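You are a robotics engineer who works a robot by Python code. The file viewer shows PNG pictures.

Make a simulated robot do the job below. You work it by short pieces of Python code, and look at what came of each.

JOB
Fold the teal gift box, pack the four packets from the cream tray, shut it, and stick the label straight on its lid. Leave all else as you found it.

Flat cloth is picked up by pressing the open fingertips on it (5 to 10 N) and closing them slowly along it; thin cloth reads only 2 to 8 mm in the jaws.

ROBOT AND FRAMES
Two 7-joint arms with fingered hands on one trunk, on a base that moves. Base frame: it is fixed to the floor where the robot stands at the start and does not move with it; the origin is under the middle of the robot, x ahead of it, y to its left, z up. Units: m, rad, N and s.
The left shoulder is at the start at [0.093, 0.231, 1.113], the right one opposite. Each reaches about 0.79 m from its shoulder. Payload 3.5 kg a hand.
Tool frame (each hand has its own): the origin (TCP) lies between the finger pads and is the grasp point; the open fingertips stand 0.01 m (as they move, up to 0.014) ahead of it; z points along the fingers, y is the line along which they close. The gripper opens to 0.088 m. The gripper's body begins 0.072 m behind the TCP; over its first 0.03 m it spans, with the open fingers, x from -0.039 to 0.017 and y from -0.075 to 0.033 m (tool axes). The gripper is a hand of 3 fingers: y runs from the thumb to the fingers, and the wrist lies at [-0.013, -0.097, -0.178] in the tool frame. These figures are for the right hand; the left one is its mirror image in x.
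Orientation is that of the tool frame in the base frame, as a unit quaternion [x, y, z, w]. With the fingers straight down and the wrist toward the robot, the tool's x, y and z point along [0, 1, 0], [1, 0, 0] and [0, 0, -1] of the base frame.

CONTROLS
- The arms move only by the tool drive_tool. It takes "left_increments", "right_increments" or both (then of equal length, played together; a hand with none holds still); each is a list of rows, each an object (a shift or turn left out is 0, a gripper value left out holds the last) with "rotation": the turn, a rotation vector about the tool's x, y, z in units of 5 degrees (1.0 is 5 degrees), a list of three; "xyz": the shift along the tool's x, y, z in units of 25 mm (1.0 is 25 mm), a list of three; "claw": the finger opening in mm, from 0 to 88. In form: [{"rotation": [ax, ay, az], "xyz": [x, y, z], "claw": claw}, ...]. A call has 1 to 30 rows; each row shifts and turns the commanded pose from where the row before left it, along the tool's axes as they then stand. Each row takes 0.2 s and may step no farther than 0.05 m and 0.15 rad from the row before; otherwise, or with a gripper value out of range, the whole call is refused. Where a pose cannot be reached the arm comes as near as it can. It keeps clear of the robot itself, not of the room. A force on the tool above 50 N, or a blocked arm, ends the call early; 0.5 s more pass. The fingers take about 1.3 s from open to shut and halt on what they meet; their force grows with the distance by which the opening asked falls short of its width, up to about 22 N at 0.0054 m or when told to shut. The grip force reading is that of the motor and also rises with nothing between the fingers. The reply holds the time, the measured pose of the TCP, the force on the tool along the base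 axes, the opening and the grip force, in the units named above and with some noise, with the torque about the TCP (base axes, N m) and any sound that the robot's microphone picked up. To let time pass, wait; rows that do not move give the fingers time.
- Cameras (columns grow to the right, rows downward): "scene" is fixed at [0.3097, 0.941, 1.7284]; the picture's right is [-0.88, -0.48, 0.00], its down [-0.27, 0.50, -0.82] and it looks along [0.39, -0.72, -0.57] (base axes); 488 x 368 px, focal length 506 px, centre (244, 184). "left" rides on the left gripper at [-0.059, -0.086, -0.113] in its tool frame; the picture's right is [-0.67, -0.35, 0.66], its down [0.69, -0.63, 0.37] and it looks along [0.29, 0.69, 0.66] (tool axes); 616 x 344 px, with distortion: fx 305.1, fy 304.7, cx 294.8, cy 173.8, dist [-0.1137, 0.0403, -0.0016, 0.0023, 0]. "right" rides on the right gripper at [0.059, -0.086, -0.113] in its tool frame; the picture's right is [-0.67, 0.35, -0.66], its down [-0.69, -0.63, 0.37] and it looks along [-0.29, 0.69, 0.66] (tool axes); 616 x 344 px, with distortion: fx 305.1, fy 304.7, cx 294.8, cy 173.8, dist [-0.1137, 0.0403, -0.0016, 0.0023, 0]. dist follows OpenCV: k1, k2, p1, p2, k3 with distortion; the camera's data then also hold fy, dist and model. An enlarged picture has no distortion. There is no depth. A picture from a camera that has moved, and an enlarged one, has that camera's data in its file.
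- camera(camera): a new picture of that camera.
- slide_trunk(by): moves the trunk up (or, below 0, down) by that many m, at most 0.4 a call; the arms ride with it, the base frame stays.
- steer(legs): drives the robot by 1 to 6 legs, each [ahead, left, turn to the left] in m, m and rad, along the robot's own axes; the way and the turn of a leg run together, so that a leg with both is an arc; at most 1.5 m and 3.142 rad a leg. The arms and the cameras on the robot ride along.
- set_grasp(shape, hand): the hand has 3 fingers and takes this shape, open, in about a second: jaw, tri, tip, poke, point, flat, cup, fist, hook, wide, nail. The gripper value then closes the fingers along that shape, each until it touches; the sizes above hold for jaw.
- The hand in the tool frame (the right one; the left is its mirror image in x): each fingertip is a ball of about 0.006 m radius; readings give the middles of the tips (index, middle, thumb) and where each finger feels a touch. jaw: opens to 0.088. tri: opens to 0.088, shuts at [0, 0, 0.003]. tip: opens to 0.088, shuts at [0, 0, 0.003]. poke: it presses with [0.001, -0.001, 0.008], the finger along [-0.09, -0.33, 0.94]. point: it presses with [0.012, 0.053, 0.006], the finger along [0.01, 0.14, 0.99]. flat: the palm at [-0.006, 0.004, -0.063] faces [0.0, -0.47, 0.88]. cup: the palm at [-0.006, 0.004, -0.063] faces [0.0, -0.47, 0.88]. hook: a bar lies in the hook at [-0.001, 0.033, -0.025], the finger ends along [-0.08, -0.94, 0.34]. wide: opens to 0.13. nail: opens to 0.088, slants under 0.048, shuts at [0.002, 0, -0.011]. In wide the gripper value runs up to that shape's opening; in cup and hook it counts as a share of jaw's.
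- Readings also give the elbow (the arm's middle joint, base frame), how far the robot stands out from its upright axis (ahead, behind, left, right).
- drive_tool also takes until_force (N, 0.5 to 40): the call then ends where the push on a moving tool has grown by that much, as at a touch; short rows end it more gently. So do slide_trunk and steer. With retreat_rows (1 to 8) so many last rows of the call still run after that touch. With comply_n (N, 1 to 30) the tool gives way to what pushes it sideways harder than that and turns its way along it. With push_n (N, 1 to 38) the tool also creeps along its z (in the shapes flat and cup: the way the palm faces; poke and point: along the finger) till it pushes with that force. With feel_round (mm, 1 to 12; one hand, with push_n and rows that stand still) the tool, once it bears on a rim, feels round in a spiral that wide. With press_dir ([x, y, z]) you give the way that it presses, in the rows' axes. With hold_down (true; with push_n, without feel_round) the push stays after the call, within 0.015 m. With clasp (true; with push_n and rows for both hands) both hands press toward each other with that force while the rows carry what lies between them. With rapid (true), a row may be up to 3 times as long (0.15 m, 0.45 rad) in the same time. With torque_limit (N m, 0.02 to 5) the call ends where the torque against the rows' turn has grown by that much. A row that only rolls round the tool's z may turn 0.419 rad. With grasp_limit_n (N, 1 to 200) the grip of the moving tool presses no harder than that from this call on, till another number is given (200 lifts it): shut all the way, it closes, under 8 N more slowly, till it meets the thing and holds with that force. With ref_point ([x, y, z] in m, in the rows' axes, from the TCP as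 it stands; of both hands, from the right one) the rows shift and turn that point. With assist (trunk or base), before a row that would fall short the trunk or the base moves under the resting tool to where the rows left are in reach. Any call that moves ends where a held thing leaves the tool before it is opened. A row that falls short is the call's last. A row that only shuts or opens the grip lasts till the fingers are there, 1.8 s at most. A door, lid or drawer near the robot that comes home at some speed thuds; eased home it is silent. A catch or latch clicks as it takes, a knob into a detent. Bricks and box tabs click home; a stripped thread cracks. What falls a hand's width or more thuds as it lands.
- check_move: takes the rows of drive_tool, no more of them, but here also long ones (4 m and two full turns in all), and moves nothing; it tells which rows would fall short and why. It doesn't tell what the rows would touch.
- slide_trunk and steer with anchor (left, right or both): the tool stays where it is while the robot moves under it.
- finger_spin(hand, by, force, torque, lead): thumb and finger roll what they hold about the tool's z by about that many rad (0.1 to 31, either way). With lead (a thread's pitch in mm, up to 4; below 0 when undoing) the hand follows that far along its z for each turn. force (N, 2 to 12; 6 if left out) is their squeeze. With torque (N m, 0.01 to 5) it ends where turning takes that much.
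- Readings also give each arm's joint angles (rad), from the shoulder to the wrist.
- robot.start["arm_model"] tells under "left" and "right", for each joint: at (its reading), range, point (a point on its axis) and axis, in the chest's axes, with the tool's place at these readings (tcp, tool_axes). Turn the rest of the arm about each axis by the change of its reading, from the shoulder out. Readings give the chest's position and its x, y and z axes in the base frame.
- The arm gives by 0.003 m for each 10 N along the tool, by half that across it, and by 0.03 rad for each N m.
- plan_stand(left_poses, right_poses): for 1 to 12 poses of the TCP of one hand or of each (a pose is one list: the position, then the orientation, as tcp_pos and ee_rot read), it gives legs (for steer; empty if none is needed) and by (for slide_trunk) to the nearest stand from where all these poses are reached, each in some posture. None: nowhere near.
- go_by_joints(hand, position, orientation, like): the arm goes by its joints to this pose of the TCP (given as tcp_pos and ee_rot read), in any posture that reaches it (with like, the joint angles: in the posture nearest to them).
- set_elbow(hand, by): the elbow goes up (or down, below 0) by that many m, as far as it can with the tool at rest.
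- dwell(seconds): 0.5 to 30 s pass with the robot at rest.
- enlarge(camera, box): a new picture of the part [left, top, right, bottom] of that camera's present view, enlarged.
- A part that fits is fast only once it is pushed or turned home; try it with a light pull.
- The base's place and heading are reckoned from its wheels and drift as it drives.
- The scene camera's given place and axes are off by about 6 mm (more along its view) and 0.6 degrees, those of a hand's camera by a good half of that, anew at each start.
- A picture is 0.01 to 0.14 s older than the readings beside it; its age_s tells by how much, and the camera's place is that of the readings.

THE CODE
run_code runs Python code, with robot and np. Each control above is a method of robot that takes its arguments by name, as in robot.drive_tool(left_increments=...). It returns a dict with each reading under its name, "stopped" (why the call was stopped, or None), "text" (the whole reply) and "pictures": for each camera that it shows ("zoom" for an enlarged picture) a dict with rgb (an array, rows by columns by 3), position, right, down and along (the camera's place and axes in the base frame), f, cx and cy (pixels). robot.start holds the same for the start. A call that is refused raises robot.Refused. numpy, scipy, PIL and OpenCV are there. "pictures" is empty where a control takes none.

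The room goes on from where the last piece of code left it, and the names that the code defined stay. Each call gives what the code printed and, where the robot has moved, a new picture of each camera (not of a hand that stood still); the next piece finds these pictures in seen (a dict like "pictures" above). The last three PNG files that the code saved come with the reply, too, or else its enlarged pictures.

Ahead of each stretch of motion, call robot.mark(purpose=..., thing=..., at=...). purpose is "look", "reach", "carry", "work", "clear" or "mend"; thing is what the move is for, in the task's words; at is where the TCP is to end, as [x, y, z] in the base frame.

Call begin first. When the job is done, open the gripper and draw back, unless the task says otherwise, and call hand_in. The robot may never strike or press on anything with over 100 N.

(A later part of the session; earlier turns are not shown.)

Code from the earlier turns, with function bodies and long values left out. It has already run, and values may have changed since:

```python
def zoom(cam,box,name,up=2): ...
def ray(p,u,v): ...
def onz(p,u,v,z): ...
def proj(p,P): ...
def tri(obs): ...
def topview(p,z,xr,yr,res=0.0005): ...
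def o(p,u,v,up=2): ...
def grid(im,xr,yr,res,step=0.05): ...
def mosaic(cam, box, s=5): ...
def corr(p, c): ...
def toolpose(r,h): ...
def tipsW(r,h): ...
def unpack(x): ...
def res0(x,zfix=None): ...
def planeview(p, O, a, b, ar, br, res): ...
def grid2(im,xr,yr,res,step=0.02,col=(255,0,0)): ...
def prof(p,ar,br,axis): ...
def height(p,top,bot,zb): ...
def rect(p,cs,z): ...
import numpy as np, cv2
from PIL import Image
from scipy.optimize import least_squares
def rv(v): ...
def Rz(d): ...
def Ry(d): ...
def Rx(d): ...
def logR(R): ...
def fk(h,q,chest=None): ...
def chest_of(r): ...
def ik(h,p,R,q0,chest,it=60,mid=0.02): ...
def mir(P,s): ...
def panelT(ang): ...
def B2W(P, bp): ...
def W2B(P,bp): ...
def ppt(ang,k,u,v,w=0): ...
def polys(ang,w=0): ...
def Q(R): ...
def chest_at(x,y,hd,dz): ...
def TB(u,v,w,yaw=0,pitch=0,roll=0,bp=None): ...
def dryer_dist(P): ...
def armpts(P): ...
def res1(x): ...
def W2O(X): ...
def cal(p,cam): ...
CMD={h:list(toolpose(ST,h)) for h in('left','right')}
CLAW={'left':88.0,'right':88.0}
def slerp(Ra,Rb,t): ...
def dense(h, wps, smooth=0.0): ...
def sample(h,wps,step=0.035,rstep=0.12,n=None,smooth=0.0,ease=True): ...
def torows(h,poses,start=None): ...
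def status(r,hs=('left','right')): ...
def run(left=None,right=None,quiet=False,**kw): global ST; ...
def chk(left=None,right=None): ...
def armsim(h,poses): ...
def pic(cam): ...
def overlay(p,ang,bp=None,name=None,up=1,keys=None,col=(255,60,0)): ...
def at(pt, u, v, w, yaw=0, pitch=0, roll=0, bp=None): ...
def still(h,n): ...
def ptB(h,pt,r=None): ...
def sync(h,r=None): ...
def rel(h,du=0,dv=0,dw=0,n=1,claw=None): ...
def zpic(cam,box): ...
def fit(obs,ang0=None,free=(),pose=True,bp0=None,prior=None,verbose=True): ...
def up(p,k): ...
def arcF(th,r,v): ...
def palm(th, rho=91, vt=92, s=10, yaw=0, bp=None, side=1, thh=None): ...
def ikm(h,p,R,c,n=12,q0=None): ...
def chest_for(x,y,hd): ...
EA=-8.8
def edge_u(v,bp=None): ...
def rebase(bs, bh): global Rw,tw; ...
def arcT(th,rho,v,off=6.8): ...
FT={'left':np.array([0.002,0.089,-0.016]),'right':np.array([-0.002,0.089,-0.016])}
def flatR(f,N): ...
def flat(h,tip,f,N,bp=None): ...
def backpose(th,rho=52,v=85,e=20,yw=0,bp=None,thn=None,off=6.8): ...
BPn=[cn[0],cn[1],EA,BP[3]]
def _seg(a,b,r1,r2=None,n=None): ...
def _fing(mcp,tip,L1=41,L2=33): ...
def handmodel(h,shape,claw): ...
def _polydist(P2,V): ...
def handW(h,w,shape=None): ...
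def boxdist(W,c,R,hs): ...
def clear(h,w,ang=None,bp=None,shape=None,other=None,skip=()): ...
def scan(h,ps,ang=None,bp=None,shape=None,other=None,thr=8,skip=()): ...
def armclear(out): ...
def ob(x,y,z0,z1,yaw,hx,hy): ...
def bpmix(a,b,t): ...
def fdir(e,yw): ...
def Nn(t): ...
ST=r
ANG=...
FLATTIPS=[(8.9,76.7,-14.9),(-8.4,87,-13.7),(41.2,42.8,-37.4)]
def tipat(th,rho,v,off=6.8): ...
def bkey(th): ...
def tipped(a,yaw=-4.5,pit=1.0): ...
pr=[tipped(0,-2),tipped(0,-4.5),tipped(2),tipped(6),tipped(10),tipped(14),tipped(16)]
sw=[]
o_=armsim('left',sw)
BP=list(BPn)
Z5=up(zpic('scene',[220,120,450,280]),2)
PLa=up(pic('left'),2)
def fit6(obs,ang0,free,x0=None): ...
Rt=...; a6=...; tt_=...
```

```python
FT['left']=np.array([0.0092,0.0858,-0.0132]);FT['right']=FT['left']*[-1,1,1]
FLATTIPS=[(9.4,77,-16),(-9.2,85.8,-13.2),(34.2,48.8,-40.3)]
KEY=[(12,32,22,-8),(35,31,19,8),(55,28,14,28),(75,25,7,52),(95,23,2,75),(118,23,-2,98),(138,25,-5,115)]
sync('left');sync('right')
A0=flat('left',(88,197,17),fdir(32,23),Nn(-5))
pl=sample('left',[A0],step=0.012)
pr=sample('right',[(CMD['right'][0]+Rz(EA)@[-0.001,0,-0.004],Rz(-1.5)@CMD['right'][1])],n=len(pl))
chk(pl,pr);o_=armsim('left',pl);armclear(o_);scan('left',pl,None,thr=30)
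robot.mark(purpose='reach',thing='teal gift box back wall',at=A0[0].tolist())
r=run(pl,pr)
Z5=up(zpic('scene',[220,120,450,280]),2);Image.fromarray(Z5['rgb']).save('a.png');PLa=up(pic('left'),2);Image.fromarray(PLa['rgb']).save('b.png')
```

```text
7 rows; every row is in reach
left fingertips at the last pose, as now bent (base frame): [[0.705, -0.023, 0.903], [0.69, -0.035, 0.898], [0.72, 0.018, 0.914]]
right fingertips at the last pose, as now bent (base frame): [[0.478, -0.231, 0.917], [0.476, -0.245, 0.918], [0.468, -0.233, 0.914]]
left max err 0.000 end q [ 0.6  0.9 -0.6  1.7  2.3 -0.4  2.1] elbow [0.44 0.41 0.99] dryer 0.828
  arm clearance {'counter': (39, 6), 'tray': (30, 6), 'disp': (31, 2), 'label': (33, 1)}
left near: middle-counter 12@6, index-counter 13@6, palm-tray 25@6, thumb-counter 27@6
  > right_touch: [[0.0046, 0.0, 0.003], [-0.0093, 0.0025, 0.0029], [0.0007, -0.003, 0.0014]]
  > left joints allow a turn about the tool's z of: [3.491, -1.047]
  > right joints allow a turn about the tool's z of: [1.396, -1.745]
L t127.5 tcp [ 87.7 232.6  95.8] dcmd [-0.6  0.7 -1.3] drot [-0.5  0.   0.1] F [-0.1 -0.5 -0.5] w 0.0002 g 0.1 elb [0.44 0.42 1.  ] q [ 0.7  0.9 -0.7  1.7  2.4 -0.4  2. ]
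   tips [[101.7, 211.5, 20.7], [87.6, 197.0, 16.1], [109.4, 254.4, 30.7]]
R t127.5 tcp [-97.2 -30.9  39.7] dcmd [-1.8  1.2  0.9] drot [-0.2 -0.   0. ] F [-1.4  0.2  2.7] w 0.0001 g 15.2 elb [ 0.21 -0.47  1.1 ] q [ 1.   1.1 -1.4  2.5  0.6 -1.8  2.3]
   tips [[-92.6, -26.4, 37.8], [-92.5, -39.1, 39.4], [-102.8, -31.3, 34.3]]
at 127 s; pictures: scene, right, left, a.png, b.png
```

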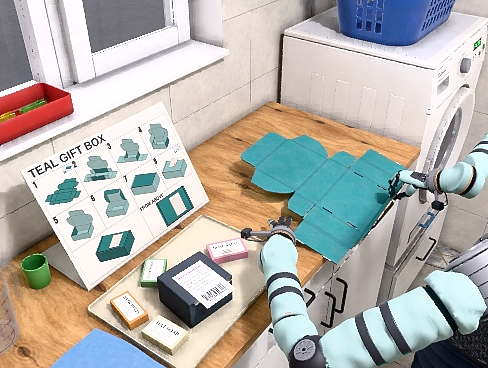

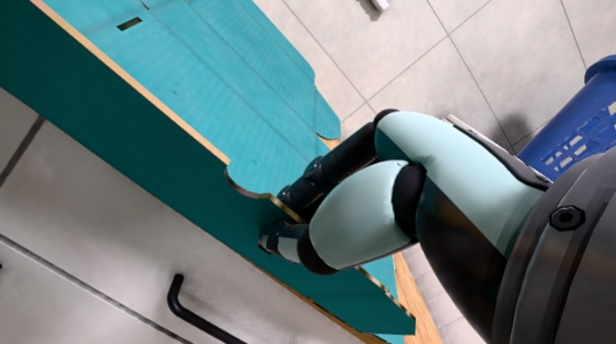

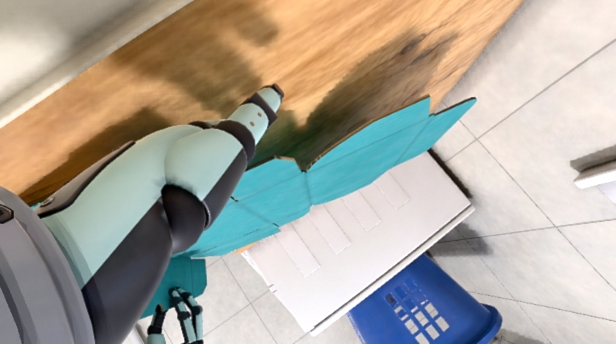

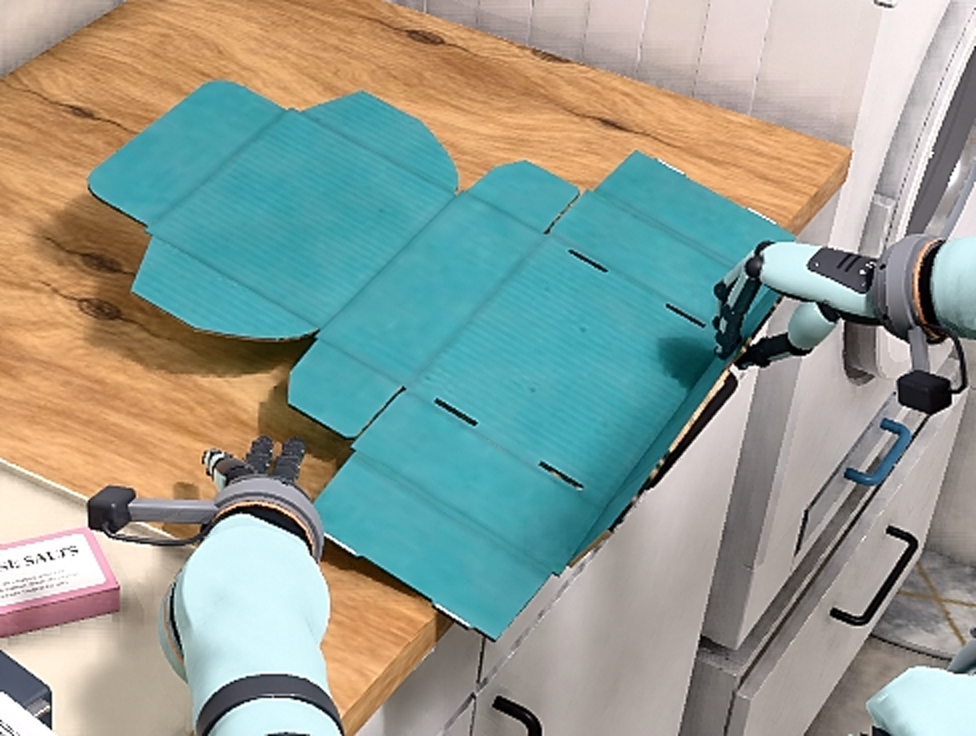

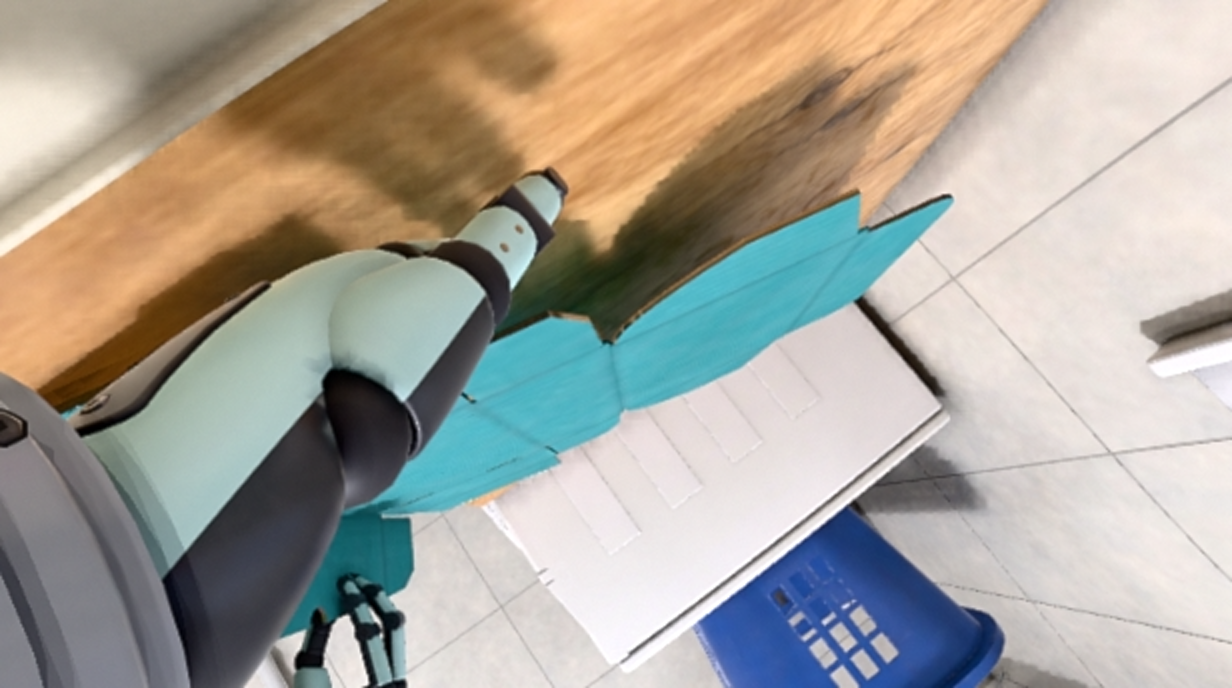

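```python
(Rt,tt_),a6=fit6([(Z5,'iL',(-66,250,.8),496,640),(Z5,'iR',(66,-250,.8),636,151),(Z5,'base',(38,102.3,.8),455,411),(Z5,'base',(-38,102.3,.8),561,475),(Z5,'base',(38,-102.3,.8),588,260),(Z5,'base',(-38,-102.3,.8),686,314),(Z5,'lid',(253,-157,.8),362,91),(Z5,'lid',(253,157,.8),133,291),(Z5,'B',(122,173,.8),288,401),(Z5,'B',(122,-173,.8),526,161),(PLa,'B',(122,173,.8),550,314),(PLa,'lid',(253,157,.8),859,192),(PLa,'B',(140,98,.8),611,343)],{'F':80},('B','lid'))
for k,pt in[('eBL',(79,173,0)),('eBL',(122,173,0)),('B',(113,106,0)),('B',(113,90,0)),('base',(71.6,109,0)),('iL',(66,250,0)),('oL',(73,177,0)),('wL',(203,157,0)),('wL',(165,134,0)),('tuck',(342,0,0))]: print(k,pt,(Rt@ppt(a6,k,*pt)+tt_).round(0))
# flat pose of the blank once it is lowered again
yaw_=np.degrees(np.arctan2(-Rt[0,1],Rt[1,1]));ce=Rt@np.array([-43,0,0])+tt_
c_=B2W([ce[0]+43,ce[1]+43*np.radians(yaw_),0],BP);BPf=[c_[0],c_[1],BP[2]+yaw_,BP[3]];print(BPf,[round(edge_u(v,BPf),1) for v in(250,100,0,-106,-250)])
HOLD=TB(-10,-22,10,90,0,-22,bp=BPf)+(88,)
for th,l in[(90,0),(120,-5),(138,-25),(138,-30)]:
    print(th,l,{k[0]+'-'+k[1]:round(v) for k,v in clear('right',HOLD,{'F':80,'B':th,'lid':l},BPf).items() if v<10})
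print(W2B(HOLD[0]+np.array(robot.start['right_fingertips'])@HOLD[1].T,BPf))
```

```text
[-4.7  0.5  6.8  3.  13.4 -0.6 -2.6  0.7] res [ 0.6 -0.7 -0.2 -0.9  1.1  0.5  0.4 -0.1  0.2  0.4 -0.5  0.9  0.8  0.  -0.6  0.3  0.9  1.4 -0.1  0.1  2.2 -1.   0.8 -0.3  0.3  0.6]
eBL (79, 173, 0) [ 63. 177.  23.]
eBL (122, 173, 0) [106. 180.  31.]
B (113, 106, 0) [100. 112.  30.]
B (113, 90, 0) [101.  96.  30.]
base (71.6, 109, 0) [ 59. 113.  22.]
iL (66, 250, 0) [ 47. 254.  19.]
oL (73, 177, 0) [ 57. 181.  22.]
wL (203, 157, 0) [186. 168.  47.]
wL (165, 134, 0) [150. 143.  40.]
tuck (342, 0, 0) [330.  18.  77.]
[np.float64(0.5688286271208923), np.float64(-0.2150110126680145), np.float64(-5.903218126001182), np.float64(0.8806445960604489)] [np.float64(-30.9), np.float64(-38.5), np.float64(-43.6), np.float64(-48.9), np.float64(-56.2)]
90 0 {'index-base': -1, 'index-counter': 1, 'middle-base': 4, 'middle-counter': 5, 'thumb-base': 1, 'thumb-counter': 3}
120 -5 {'index-base': -1, 'index-counter': 1, 'middle-base': 4, 'middle-counter': 5, 'thumb-base': 1, 'thumb-counter': 3, 'flange-lid': 7, 'wrist-lid': 2, 'wrist-tuck': 2, 'wrist-wR': 2}
138 -25 {'index-base': -1, 'index-counter': 1, 'middle-base': 4, 'middle-counter': 5, 'thumb-base': 1, 'thumb-counter': 3, 'flange-lid': -10, 'flange-wR': -2, 'wrist-lid': -12, 'wrist-tuck': -11, 'wrist-wR': -11}
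138 -30 {'index-base': -1, 'index-counter': 1, 'middle-base': 4, 'middle-counter': 5, 'thumb-base': 1, 'thumb-counter': 3, 'flange-lid': -2, 'flange-wR': 5, 'wrist-lid': -1, 'wrist-tuck': 0, 'wrist-wR': -1}
[[-14.1293  27.6      6.606 ]
 [ -0.3817  28.      10.219 ]
 [ -9.4756 -72.5      8.7019]]
at 127 s; pictures: none, as the robot has not moved
```

```python
BP=list(BPf)
A1=flat('left',(107,91,12.5),fdir(32,20),Nn(-7))
sync('left')
pl=sample('left',[A1],step=0.022)
chk(left=pl);armclear(armsim('left',pl));scan('left',pl,None,thr=20)
robot.mark(purpose='reach',thing='teal gift box back wall',at=A1[0].tolist())
r=run(left=pl)
Z5=up(zpic('scene',[220,120,450,280]),2);Image.fromarray(Z5['rgb']).save('a.png')
sync('right');p0,R_=CMD['right']
HOLD=TB(-10,-22,22,90,-1.2,-22)+(88,)
w1=(p0,R_,22);w2=(p0-R_[:,2]*0.036+[0.004,0,0.006],R_,30)
w3=(B2W([-50,-25,98],BP),slerp(R_,HOLD[1],0.5),50);w4=(B2W([-14,-22,65],BP),slerp(R_,HOLD[1],0.93),80)
pr=[w1]+sample('right',[w2,w3,w4,HOLD],smooth=0.02)
pr=[pr[0]]+[(a,b,max(c,22)) for a,b,c in pr[1:]]
chk(right=pr);armsim('right',pr);scan('right',pr[3:],{'F':72,'B':20},other=handW('left',A1),thr=12)
```

```text
6 rows; every row is in reach
left fingertips at the last pose, as now bent (base frame): [[0.701, -0.124, 0.898], [0.685, -0.136, 0.894], [0.715, -0.082, 0.909]]
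left max err 0.000 end q [ 0.9  0.8 -1.   1.6  2.2 -0.1  2.2] elbow [0.49 0.34 1.01] dryer 0.727
  arm clearance {'counter': (35, 3), 'tray': (24, 5), 'disp': (56, 0), 'label': (55, 0)}
left near: middle-counter 7@5, index-counter 8@5
  > left_touch: [-, [0.0144, 0.0397, -0.0653], -]
  > right_touch: [[0.0055, 0.0001, 0.0035], [-0.0084, 0.0005, 0.0029], [0.0013, -0.0034, 0.0017]]
  > left joints allow a turn about the tool's z of: [2.793, -1.222]
L t129.2 tcp [112.  126.7  92. ] dcmd [ 1.1 -0.1 -0.1] drot [ 0.4 -0.1 -0.1] F [ 2.1  3.4 -0.1] w 0.0002 g 0.1 elb [0.49 0.35 1.02] q [ 0.9  0.8 -1.   1.6  2.3 -0.1  2.1]
   tips [[122.3, 105.6, 14.2], [105.7, 94.0, 5.5], [132.5, 147.9, 26.3]]
18 rows; right hand would fall short: row 3 (row 3: joint 4 at its end (1 is at the shoulder); short by 0.013 m and 0.017 rad; another posture of the arm reaches the last pose; with assist the robot looks for a place from which the rows are in reach)
right fingertips at the last pose, as now bent (base frame): [[0.554, -0.232, 0.896], [0.567, -0.231, 0.901], [0.557, -0.242, 0.899]]
right max err 0.031 end q [ 1.3  1.1 -1.3  1.7  2.2 -0.8 -1.1] elbow [ 0.25 -0.46  1.14] dryer 0.259
right near: thumb-F 6@3
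at 129 s; pictures: scene, left, a.png
```

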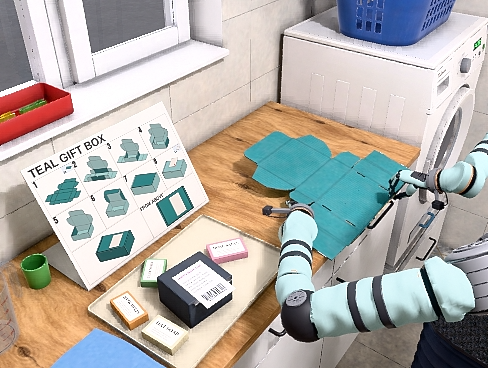

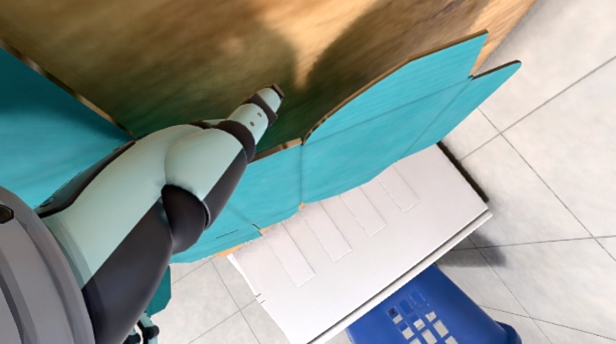

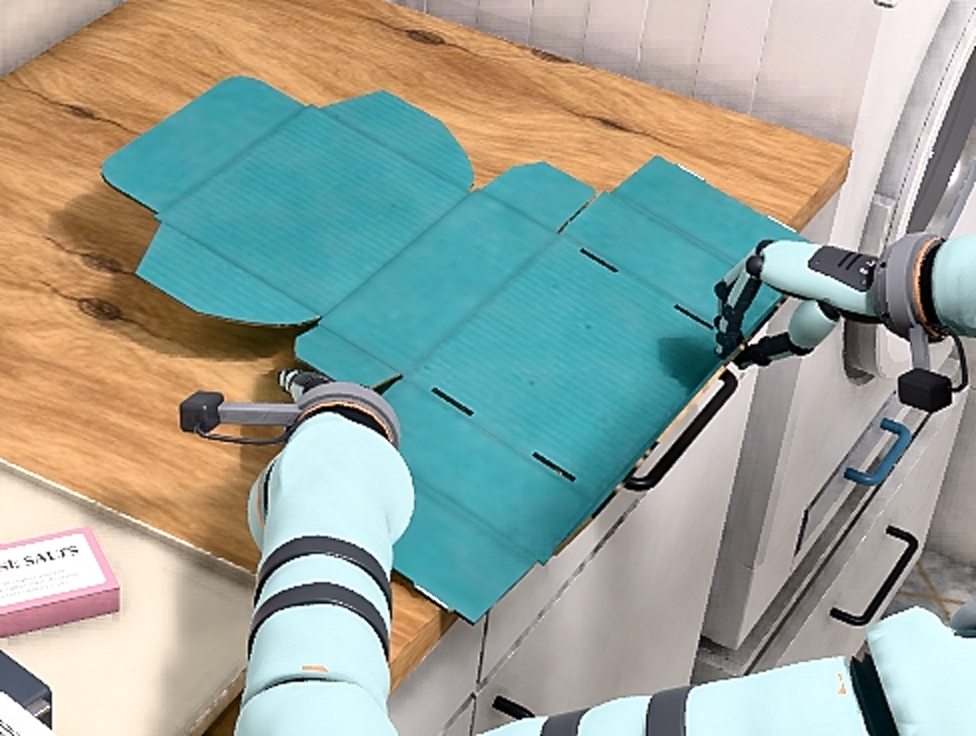

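```python
print(ST['left_fingertips'],ptB('left',[0.0144,0.0397,-0.0653]))
PLa=up(pic('left'),2);Image.fromarray(PLa['rgb']).save('b.png')
Z6=up(zpic('scene',[270,185,340,240]),2);Image.fromarray(Z6['rgb']).save('a.png')
(Rt,tt_),a6=fit6([(Z5,'iL',(-66,250,.8),473,624),(Z5,'iR',(66,-250,.8),657,156),(Z5,'base',(38,102.3,.8),453,402),(Z5,'base',(-38,102.3,.8),553,467),(Z5,'base',(38,-102.3,.8),599,260),(Z5,'lid',(253,-157,.8),384,91),(Z5,'lid',(253,157,.8),136,272),(Z5,'eBL',(122,173,.8),296,357),(Z5,'B',(122,-173,.8),543,162),(PLa,'lid',(253,157,.8),976,63),(PLa,'B',(140,98,.8),608,282)],{'F':80},('B','lid','eBL','oL'))
for k,pt in[('eBL',(79,173,0)),('eBL',(122,173,0)),('B',(113,106,0)),('B',(113,90,0)),('base',(71.6,109,0)),('iL',(66,250,0)),('oL',(73,177,0))]: print(k,pt,(Rt@ppt(a6,k,*pt)+tt_).round(0))
```

```text
[[-0.0092, 0.0788, -0.0175], [0.0096, 0.0901, -0.0195], [-0.0342, 0.0488, -0.0403]] [ 77.2142 152.1299  27.2351]
[ 0.4 -6.4  5.2 -3.4 12.7  0.1 -3.4  1.8 20.5 -0.7] res [ 0.   0.  -0.5 -0.6 -0.6 -0.3  0.1 -0.1 -0.4  0.6  0.4 -0.7  0.3  1.5 -0.6 -0.3  0.2  0.9 -0.3  0.8  0.3  0.7]
eBL (79, 173, 0) [ 83. 158.  46.]
eBL (122, 173, 0) [126. 155.  53.]
B (113, 106, 0) [117.  93.  28.]
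B (113, 90, 0) [116.  77.  28.]
base (71.6, 109, 0) [77. 98. 21.]
iL (66, 250, 0) [ 80. 239.  18.]
oL (73, 177, 0) [ 82. 166.  21.]
at 129 s; pictures: b.png, a.png
```

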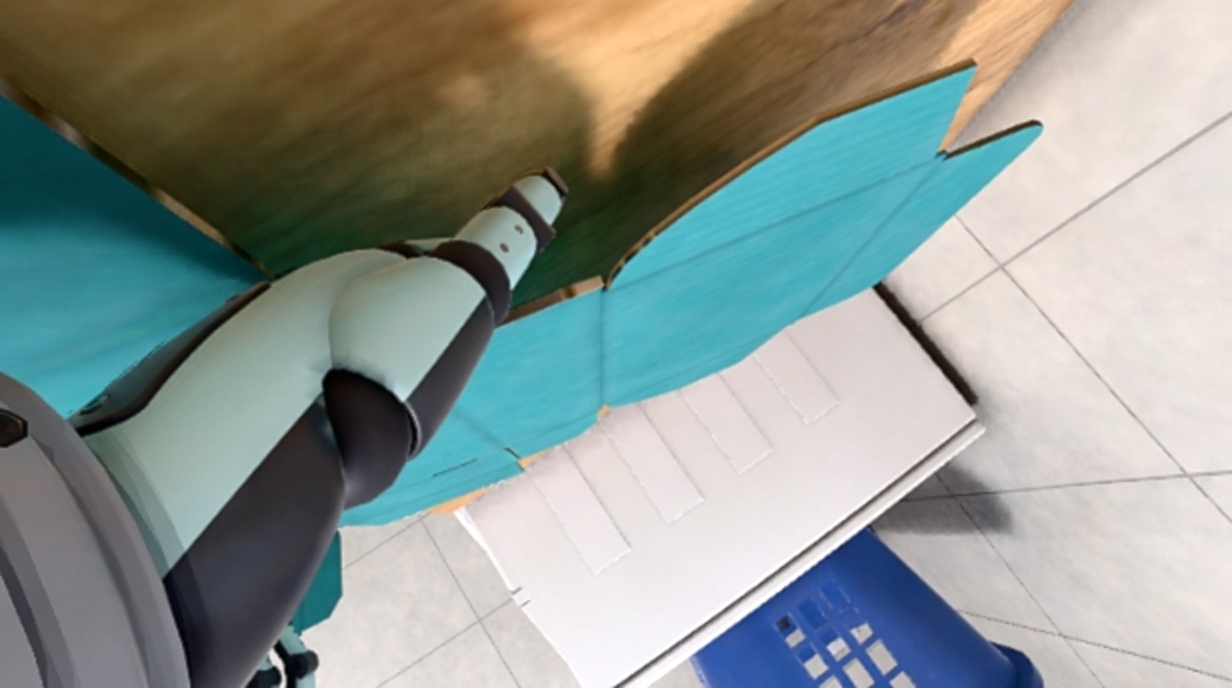

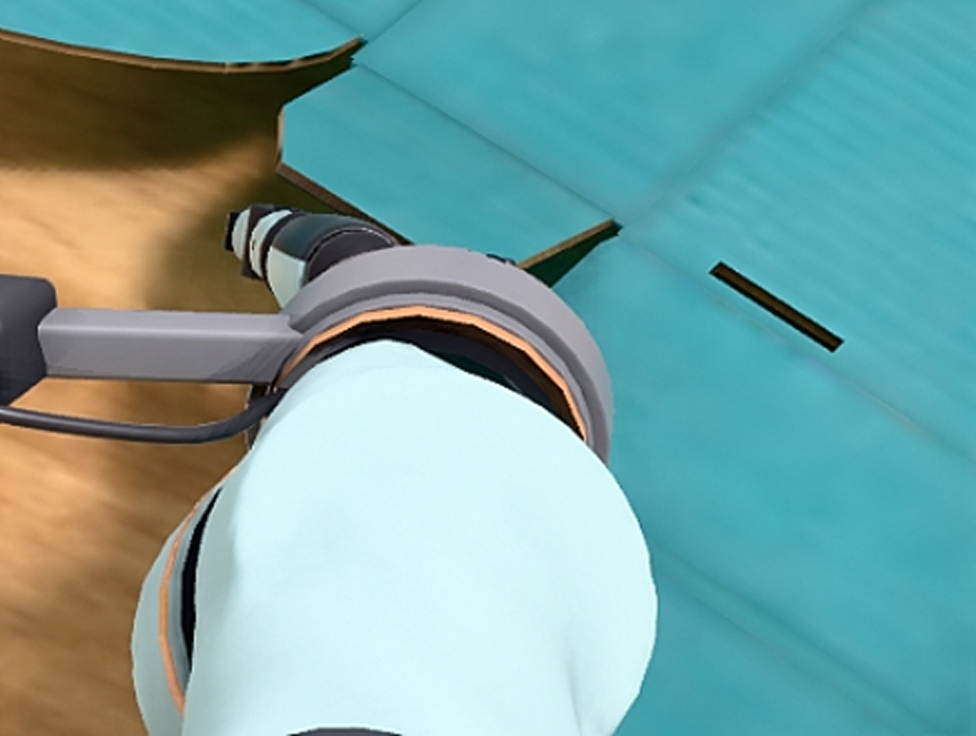

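```python
A2=flat('left',(116,82,16),fdir(30,13),Nn(-3))
A15=flat('left',(114,91,15),fdir(31,15),Nn(-5))
pl=[A15,A2]
chk(left=pl);armclear(armsim('left',pl))
robot.mark(purpose='reach',thing='teal gift box back wall',at=A2[0].tolist())
r=run(left=pl+pl[-1:]*2)
Z5=up(zpic('scene',[220,120,450,280]),2);Image.fromarray(Z5['rgb']).save('a.png');PLa=up(pic('left'),2);Image.fromarray(PLa['rgb']).save('b.png')
```

```text
2 rows; every row is in reach
left fingertips at the last pose, as now bent (base frame): [[0.71, -0.136, 0.901], [0.693, -0.143, 0.891], [0.73, -0.097, 0.913]]
left max err 0.000 end q [ 0.8  0.6 -0.7  1.4  2.3 -0.6  2. ] elbow [0.47 0.31 0.97] dryer 0.734
  arm clearance {'counter': (30, 1), 'tray': (15, 1), 'pink': (47, 1)}
  > left_mean force: [0.21, 0.47, -0.04]
  > right_mean force: [-0.53, -0.02, 2.64]
  > right_touch: [[0.0063, 0.0002, 0.0032], [-0.0088, 0.0006, 0.0027], [0.0015, -0.0027, 0.002]]
  > left joints allow a turn about the tool's z of: [2.443, -1.047]
L t130.5 tcp [122.  117.9  95.8] dcmd [ 1.9 -0.5  0.5] drot [ 0.5  0.2 -0.3] F [0.6 0.2 0.6] w 0.0002 g 0.1 elb [0.48 0.31 0.98] q [ 0.9  0.6 -0.7  1.4  2.4 -0.5  2. ]
   tips [[132.9, 95.8, 13.7], [116.3, 82.9, 11.6], [149.7, 134.3, 31.4]]
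at 130 s; pictures: scene, left, a.png, b.png
```

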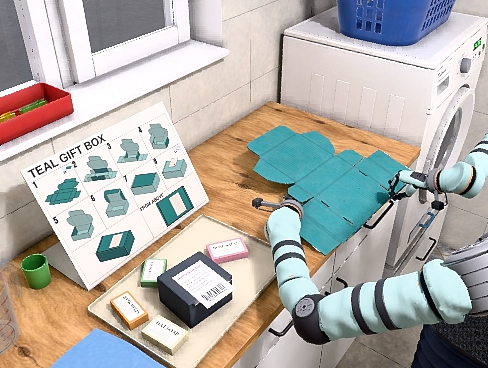

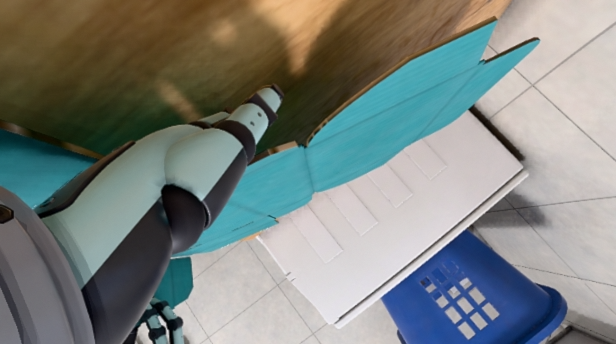

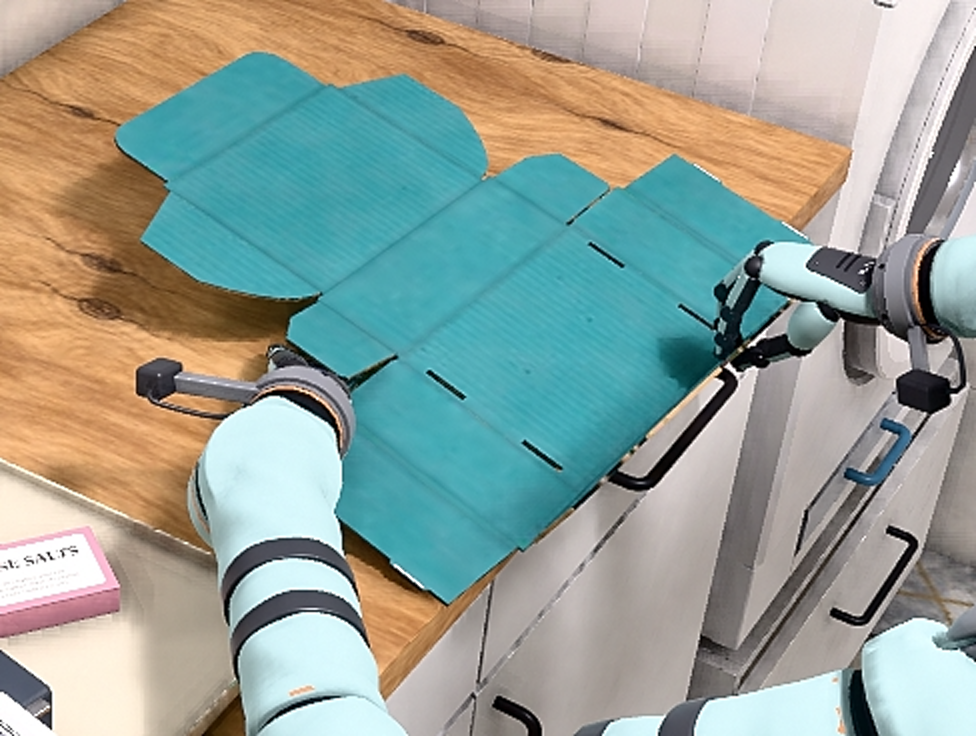

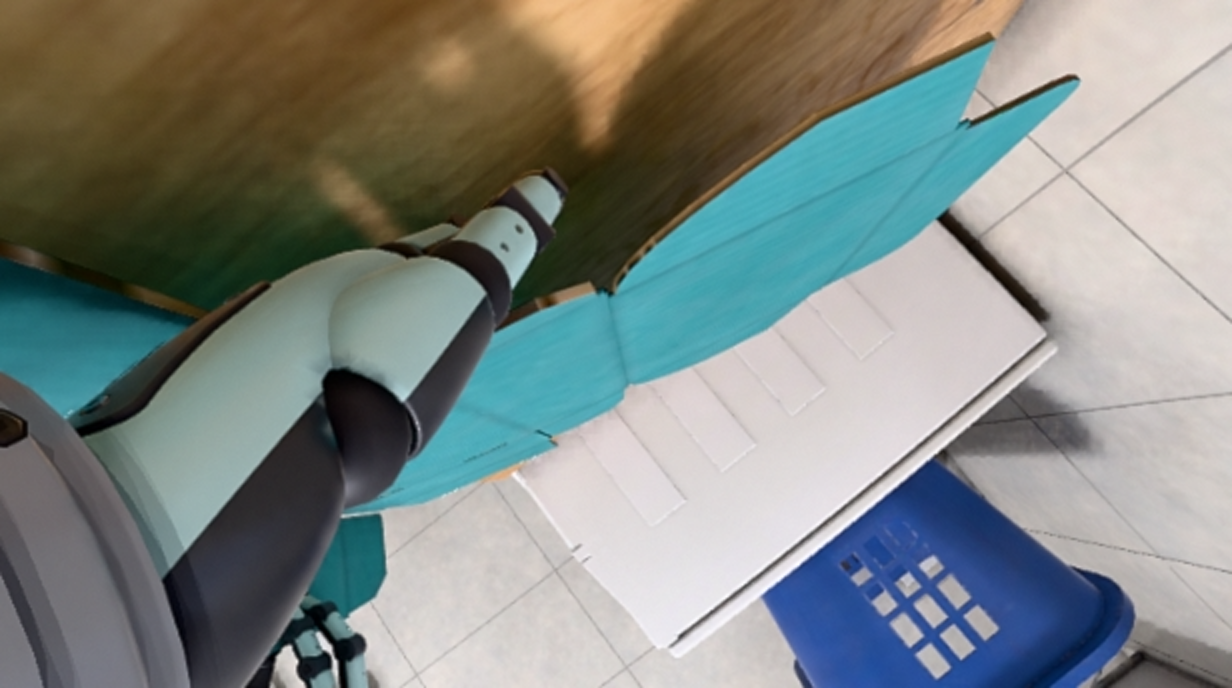

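```python
(Rt,tt_),a6=fit6([(Z5,'iL',(-66,250,.8),446,603),(Z5,'iR',(66,-250,.8),674,155),(Z5,'base',(38,102.3,.8),446,384),(Z5,'base',(-38,102.3,.8),542,455),(Z5,'base',(38,-102.3,.8),606,254),(Z5,'lid',(253,-157,.8),405,74),(Z5,'lid',(253,157,.8),141,240),(Z5,'eBL',(122,173,.8),287,337),(Z5,'B',(122,-173,.8),562,153),(PLa,'lid',(253,157,.8),993,38),(PLa,'B',(140,98,.8),613,293)],{'F':80},('B','lid','eBL','oL'))
T=panelT(a6);tp=W2B(tipsW(ST,'left'),BP);tb=(tp-tt_)@Rt
print('tips in wall frame',(tb-T['B'][1])@T['B'][0])
pe=B2W([Rt@ppt(a6,'eBL',*pt)+tt_ for pt in[(79,173,0),(100,173,0),(122,173,0)]],BP);p_,R_=toolpose(ST,'left');L=(pe-p_)@R_*1000
print('ear end in hand (x,f,n)',np.c_[L[:,0],L[:,1]*.883+L[:,2]*.47,-L[:,1]*.47+L[:,2]*.883])
Z6=up(zpic('scene',[270,180,340,235]),2);Image.fromarray(Z6['rgb']).save('a.png')
Z7=up(zpic('left',[120,60,330,200]),2);Image.fromarray(Z7['rgb']).save('b.png')
```

```text
[ 3.1 -9.1  9.7 -6.8 14.3  1.  -1.5 -1.2 14.8 -0.6] res [ 0.5  0.2  0.5 -0.6 -0.3  0.1 -0.2 -0.3  0.2  0.6  0.8  0.1 -0.3  0.2  0.3  0.1 -1.3  0.5 -0.1  0.1  1.   0.1]
tips in wall frame [[114.408  119.136  -25.7662]
 [ 99.4012 104.4178 -24.2732]
 [130.1609 159.5712 -11.8382]]
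ear end in hand (x,f,n) [[ 15.2843  -9.4483 -61.4093]
 [ -3.5364  -5.9299 -52.7807]
 [-23.2534  -2.244  -43.7412]]
at 130 s; pictures: a.png, b.png
```

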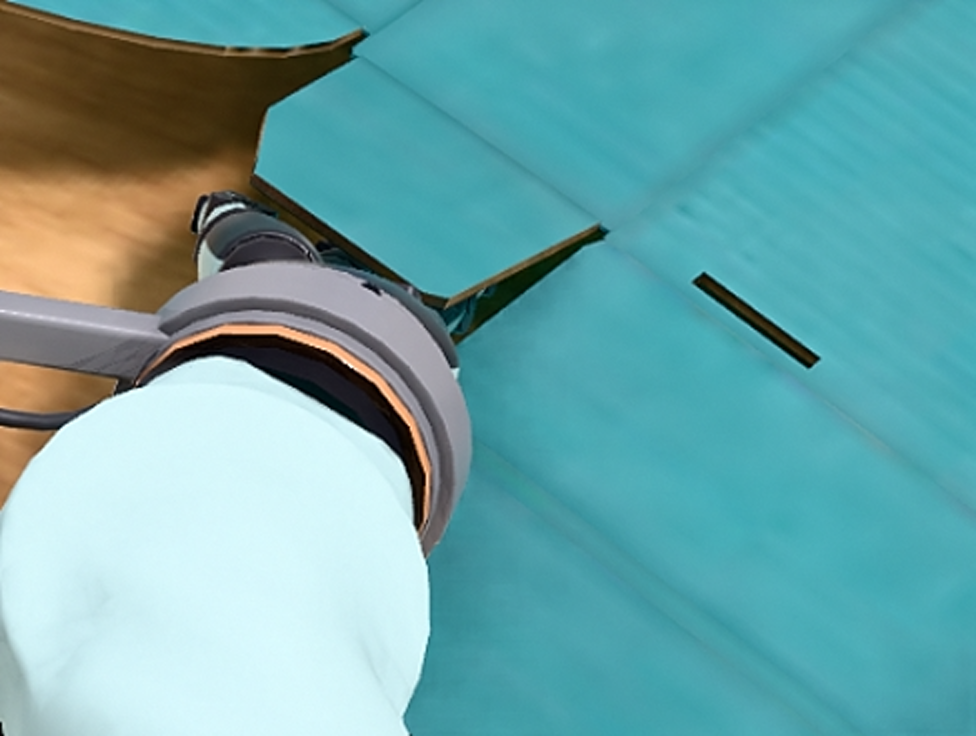

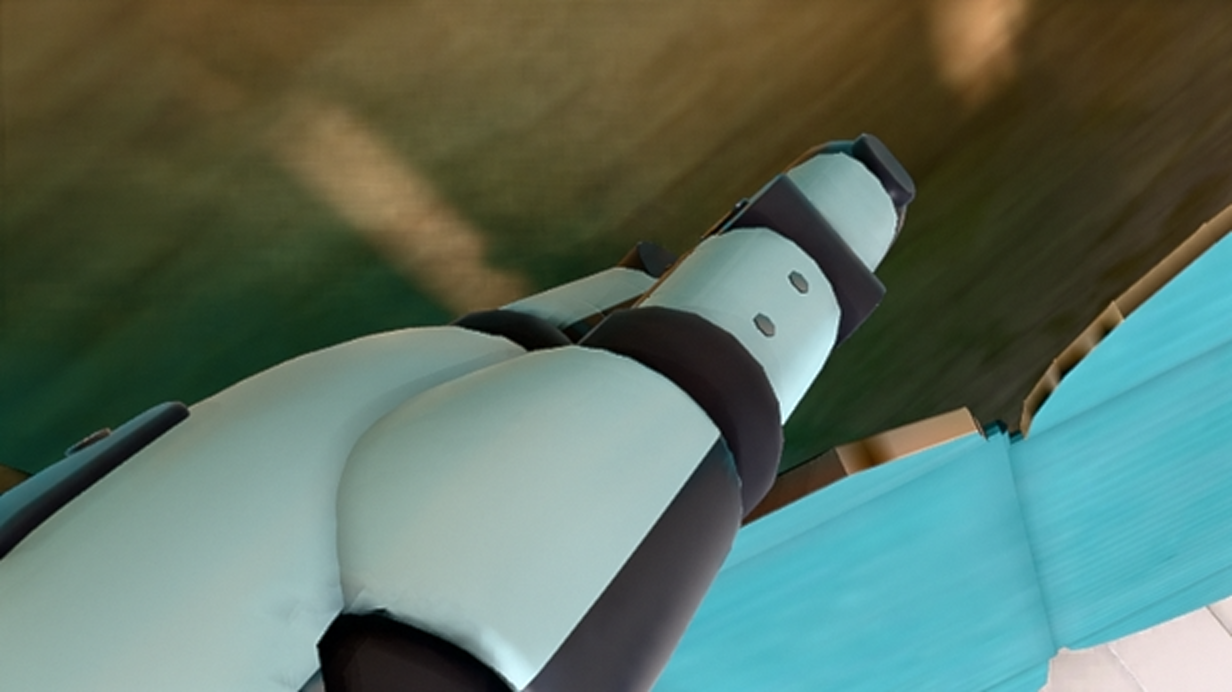

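```python
sync('right');p0,R_=CMD['right']
g=(p0+Rz(EA)@[0.003,0,0.0025],Rz(4.5)@R_@Rx(4))
pr=sample('right',[g],n=4)
A3=flat('left',(120,81,23),fdir(29,11),Nn(3))
pl=sample('left',[A3],n=4)
chk(pl,pr)
robot.mark(purpose='work',thing='teal gift box: rest the back wall on the left fingers',at=A3[0].tolist())
r=run(pl+pl[-1:]*2,pr)
Z5=up(zpic('scene',[220,120,450,280]),2);Image.fromarray(Z5['rgb']).save('a.png');PLa=up(pic('left'),2);Image.fromarray(PLa['rgb']).save('b.png')
```

```text
4 rows; every row is in reach
left fingertips at the last pose, as now bent (base frame): [[0.716, -0.137, 0.904], [0.697, -0.146, 0.9], [0.737, -0.102, 0.924]]
right fingertips at the last pose, as now bent (base frame): [[0.481, -0.229, 0.919], [0.479, -0.243, 0.92], [0.47, -0.231, 0.917]]
  > left_mean force: [-0.23, -0.02, -0.84]
  > left_touch: [-, [0.0101, 0.0247, -0.0601], -]
  > right_mean force: [0.17, 0.32, 1.15]
  > right_touch: [[0.0059, -0.0002, 0.0031], [-0.009, -0.0015, 0.0035], [0.002, -0.0029, 0.0023]]
  > left joints allow a turn about the tool's z of: [1.222, -0.873]
  > right joints allow a turn about the tool's z of: [0.698, -1.571]
L t132.2 tcp [120.6 116.8 103.6] dcmd [ 1.3 -0.1  1. ] drot [ 0.5  0.2 -0.1] F [ 0.5 -0.4 -0.5] w 0.0002 g 0.0 elb [0.48 0.3  0.98] q [ 0.9  0.6 -0.7  1.3  2.4 -0.7  1.9]
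   tips [[138.3, 93.9, 24.9], [120.8, 82.3, 19.5], [156.0, 130.5, 42.5]]
R t132.2 tcp [-91.3 -28.4  40.7] dcmd [-0.3  0.8 -1.1] drot [ 0.1 -0.1 -0.4] F [-0.3  1.1  0.7] w 0.0001 g 15.1 elb [ 0.21 -0.48  1.12] q [ 1.1  1.2 -1.3  2.5  0.6 -1.6  2.1]
   tips [[-87.3, -22.8, 38.7], [-88.2, -37.6, 39.6], [-97.8, -25.6, 35.8]]
at 132 s; pictures: scene, right, left, a.png, b.png
```

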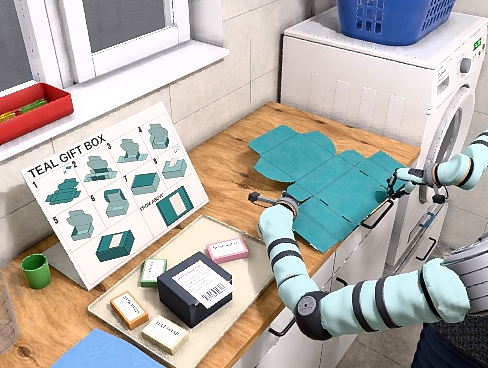

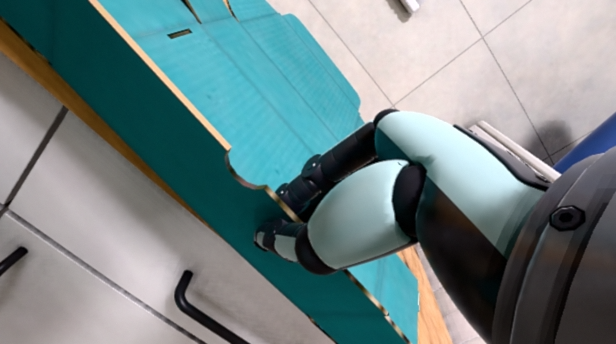

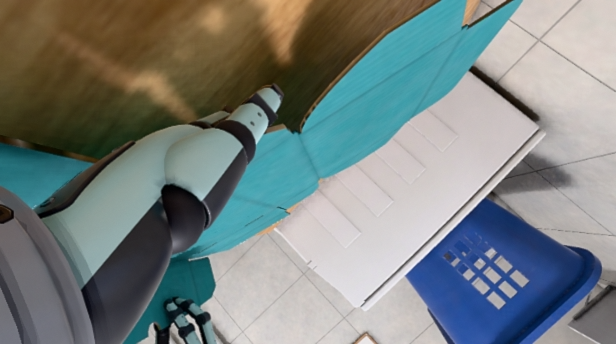

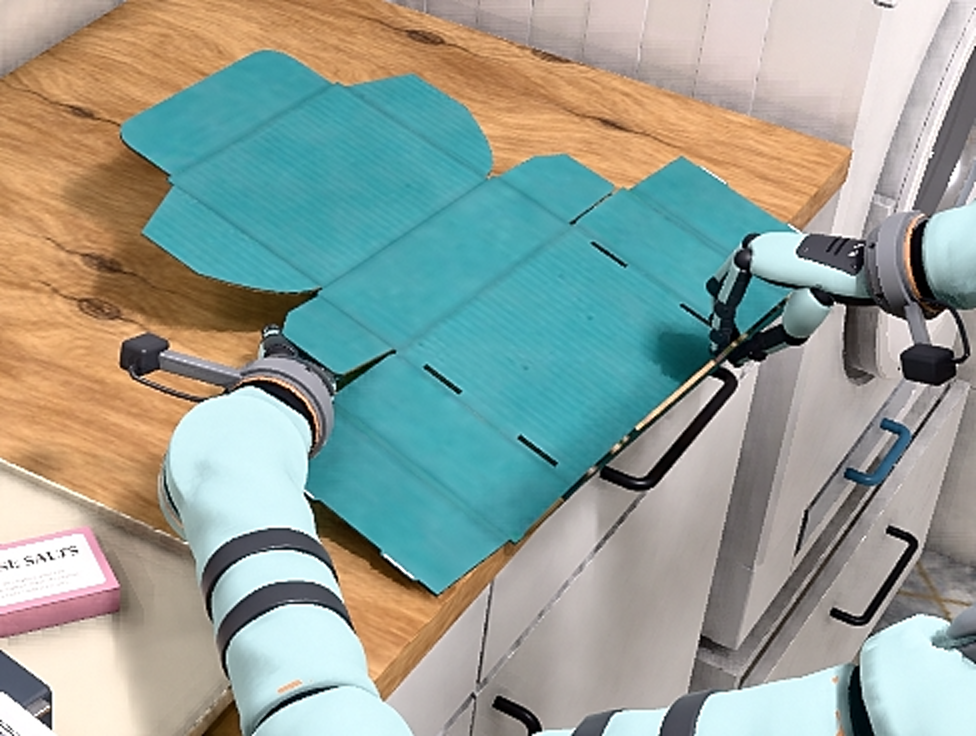

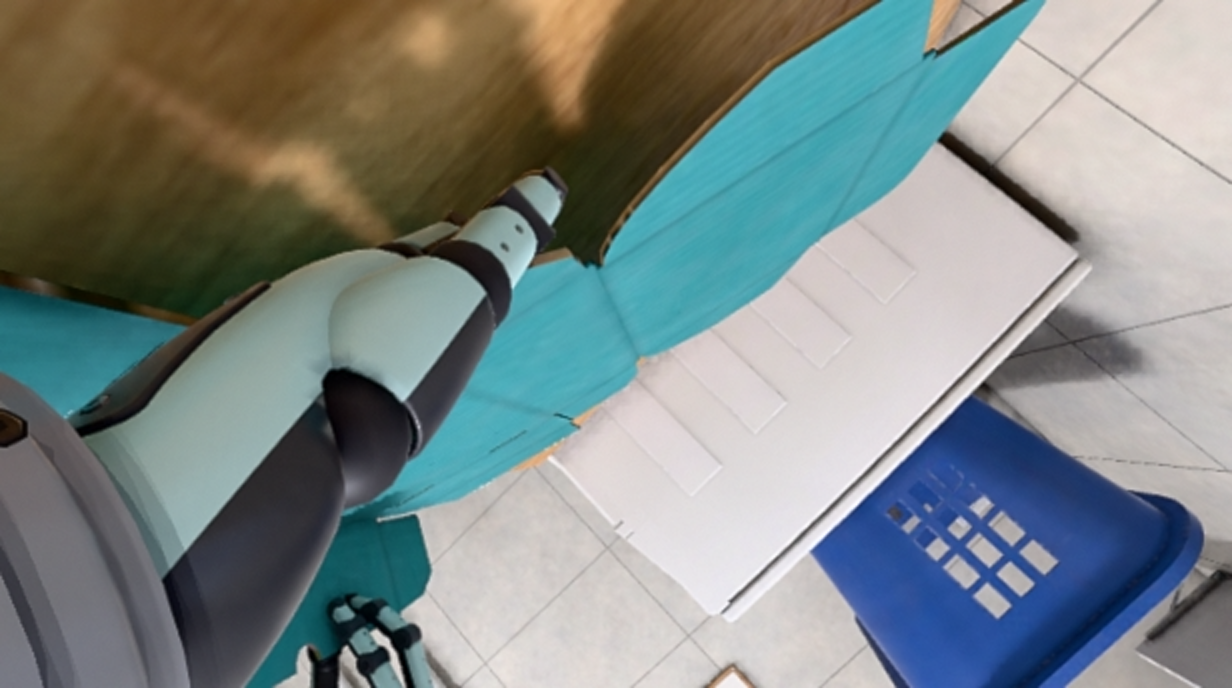

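```python
(Rt,tt_),a6=fit6([(Z5,'iL',(-66,250,.8),439,595),(Z5,'iR',(66,-250,.8),681,156),(Z5,'base',(38,102.3,.8),443,379),(Z5,'base',(-38,102.3,.8),538,451),(Z5,'base',(38,-102.3,.8),609,254),(Z5,'lid',(253,-157,.8),414,73),(Z5,'lid',(253,157,.8),142,231),(Z5,'eBL',(122,173,.8),282,331),(Z5,'B',(122,-173,.8),568,154),(PLa,'B',(140,98,.8),600,266)],{'F':80},('B','lid','eBL','oL'))
T=panelT(a6);tp=W2B(tipsW(ST,'left'),BP);tb=(tp-tt_)@Rt
print('tips in wall frame',(tb-T['B'][1])@T['B'][0])
yaw_=np.degrees(np.arctan2(-Rt[0,1],Rt[1,1]));ce=Rt@np.array([-47,0,0])+tt_
c_=B2W([ce[0]+47,ce[1]+47*np.radians(yaw_),0],BP);BPf=[c_[0],c_[1],BP[2]+yaw_,BP[3]];print(BPf,[round(edge_u(v,BPf),1) for v in(250,100,0,-106,-250)])
sync('right');p0,R_=CMD['right']
HOLD=TB(-8,-15,25,90,-1.2,-22,bp=BPf)+(88,)
w1=(p0,R_,24);w2=(p0+Rz(EA)@[0.002,0,0.036],R_@Rx(12),32)
w3=(B2W([-48,-20,98],BPf),slerp(w2[1],HOLD[1],0.5),50);w4=(B2W([-12,-15,68],BPf),slerp(w2[1],HOLD[1],0.93),80)
CLAW['right']=24.;pr=[w1]+sample('right',[w2,w3,w4,HOLD],smooth=0.02);CLAW['right']=0.
chk(right=pr);armsim('right',pr);scan('right',pr[2:],{'F':75,'B':20},BPf,other=handW('left',A3),thr=12)
```

```text
[  4.3 -10.9   9.8  -8.2  14.6   1.3  -3.4   1.   13.7   0. ] res [-0.8 -0.4  0.7 -0.2  0.2 -0.1 -0.4 -0.1  0.3  0.1  0.1 -0.3  0.3  0.5  1.   0.5 -1.5  0.5  0.2  0.4]
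tips in wall frame [[118.6005 122.509  -15.2336]
 [102.149  108.4359 -17.2127]
 [134.1533 161.6006  -1.3421]]
[np.float64(0.5739312816857116), np.float64(-0.22641744728816868), np.float64(-13.801274833473595), np.float64(0.8806445960604489)] [np.float64(-72.4), np.float64(-59.2), np.float64(-50.5), np.float64(-41.2), np.float64(-28.6)]
17 rows; every row is in reach
right fingertips at the last pose, as now bent (base frame): [[0.559, -0.235, 0.9], [0.573, -0.238, 0.907], [0.56, -0.245, 0.903]]
right max err 0.000 end q [ 1.3  1.1 -1.3  1.8  1.9 -0.7 -0.8] elbow [ 0.24 -0.46  1.14] dryer 0.262
right near: thumb-F 8@3
at 132 s; pictures: scene
```

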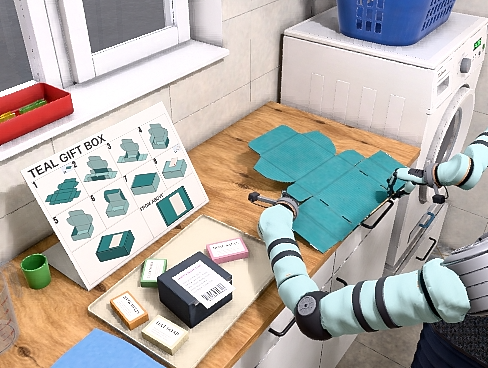

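```python
BP=list(BPf)
robot.mark(purpose='reach',thing='teal gift box: base, to hold it down',at=HOLD[0].tolist())
r=run(right=pr);status(r,('left',))
Z5=up(zpic('scene',[220,120,450,280]),2);overlay(Z5,{'F':80},name='a.png');PLa=up(pic('left'),2);Image.fromarray(PLa['rgb']).save('b.png');Pc=up(pic('right'),2);overlay(Pc,{'F':80},name='c.png');
```

```text
> left_touch: [[-0.0095, 0.0372, -0.0498], -, [-0.0305, 0.0503, -0.0377]]
  > right_touch: [-, -, [-0.0055, -0.0321, -0.0468]]
  > right joints allow a turn about the tool's z of: [0.175, -3.84]
R t137.2 tcp [ -6.9 -16.6  24.2] dcmd [ 1.1 -1.6 -0.8] drot [0.1 0.3 0.3] F [ 0.6 -0.5  0. ] w 0.0807 g 0.1 elb [ 0.24 -0.46  1.16] q [ 1.4  1.2 -1.4  1.8  2.  -0.7 -0.9]
   tips [[-12.6, 32.9, 21.3], [2.6, 33.5, 25.6], [-7.3, -68.2, 21.7]]
  > left_touch: [[-0.0095, 0.0372, -0.0498], -, [-0.0305, 0.0503, -0.0377]]
  > right_touch: [-, -, [-0.0055, -0.0321, -0.0468]]
  > right joints allow a turn about the tool's z of: [0.175, -3.84]
L t137.2 tcp [ 95.6 141.7 103.6] dcmd [ 1.2 -0.3  1. ] drot [ 0.4  0.1 -0.2] F [ 0.3  0.2 -0.6] w 0.0002 g 0.1 elb [0.48 0.3  0.98] q [ 0.9  0.6 -0.7  1.3  2.4 -0.7  1.9]
   tips [[114.7, 120.6, 24.4], [100.7, 106.9, 21.0], [128.9, 160.6, 45.2]]
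at 137 s; pictures: scene, right, left, a.png, b.png, c.png
```

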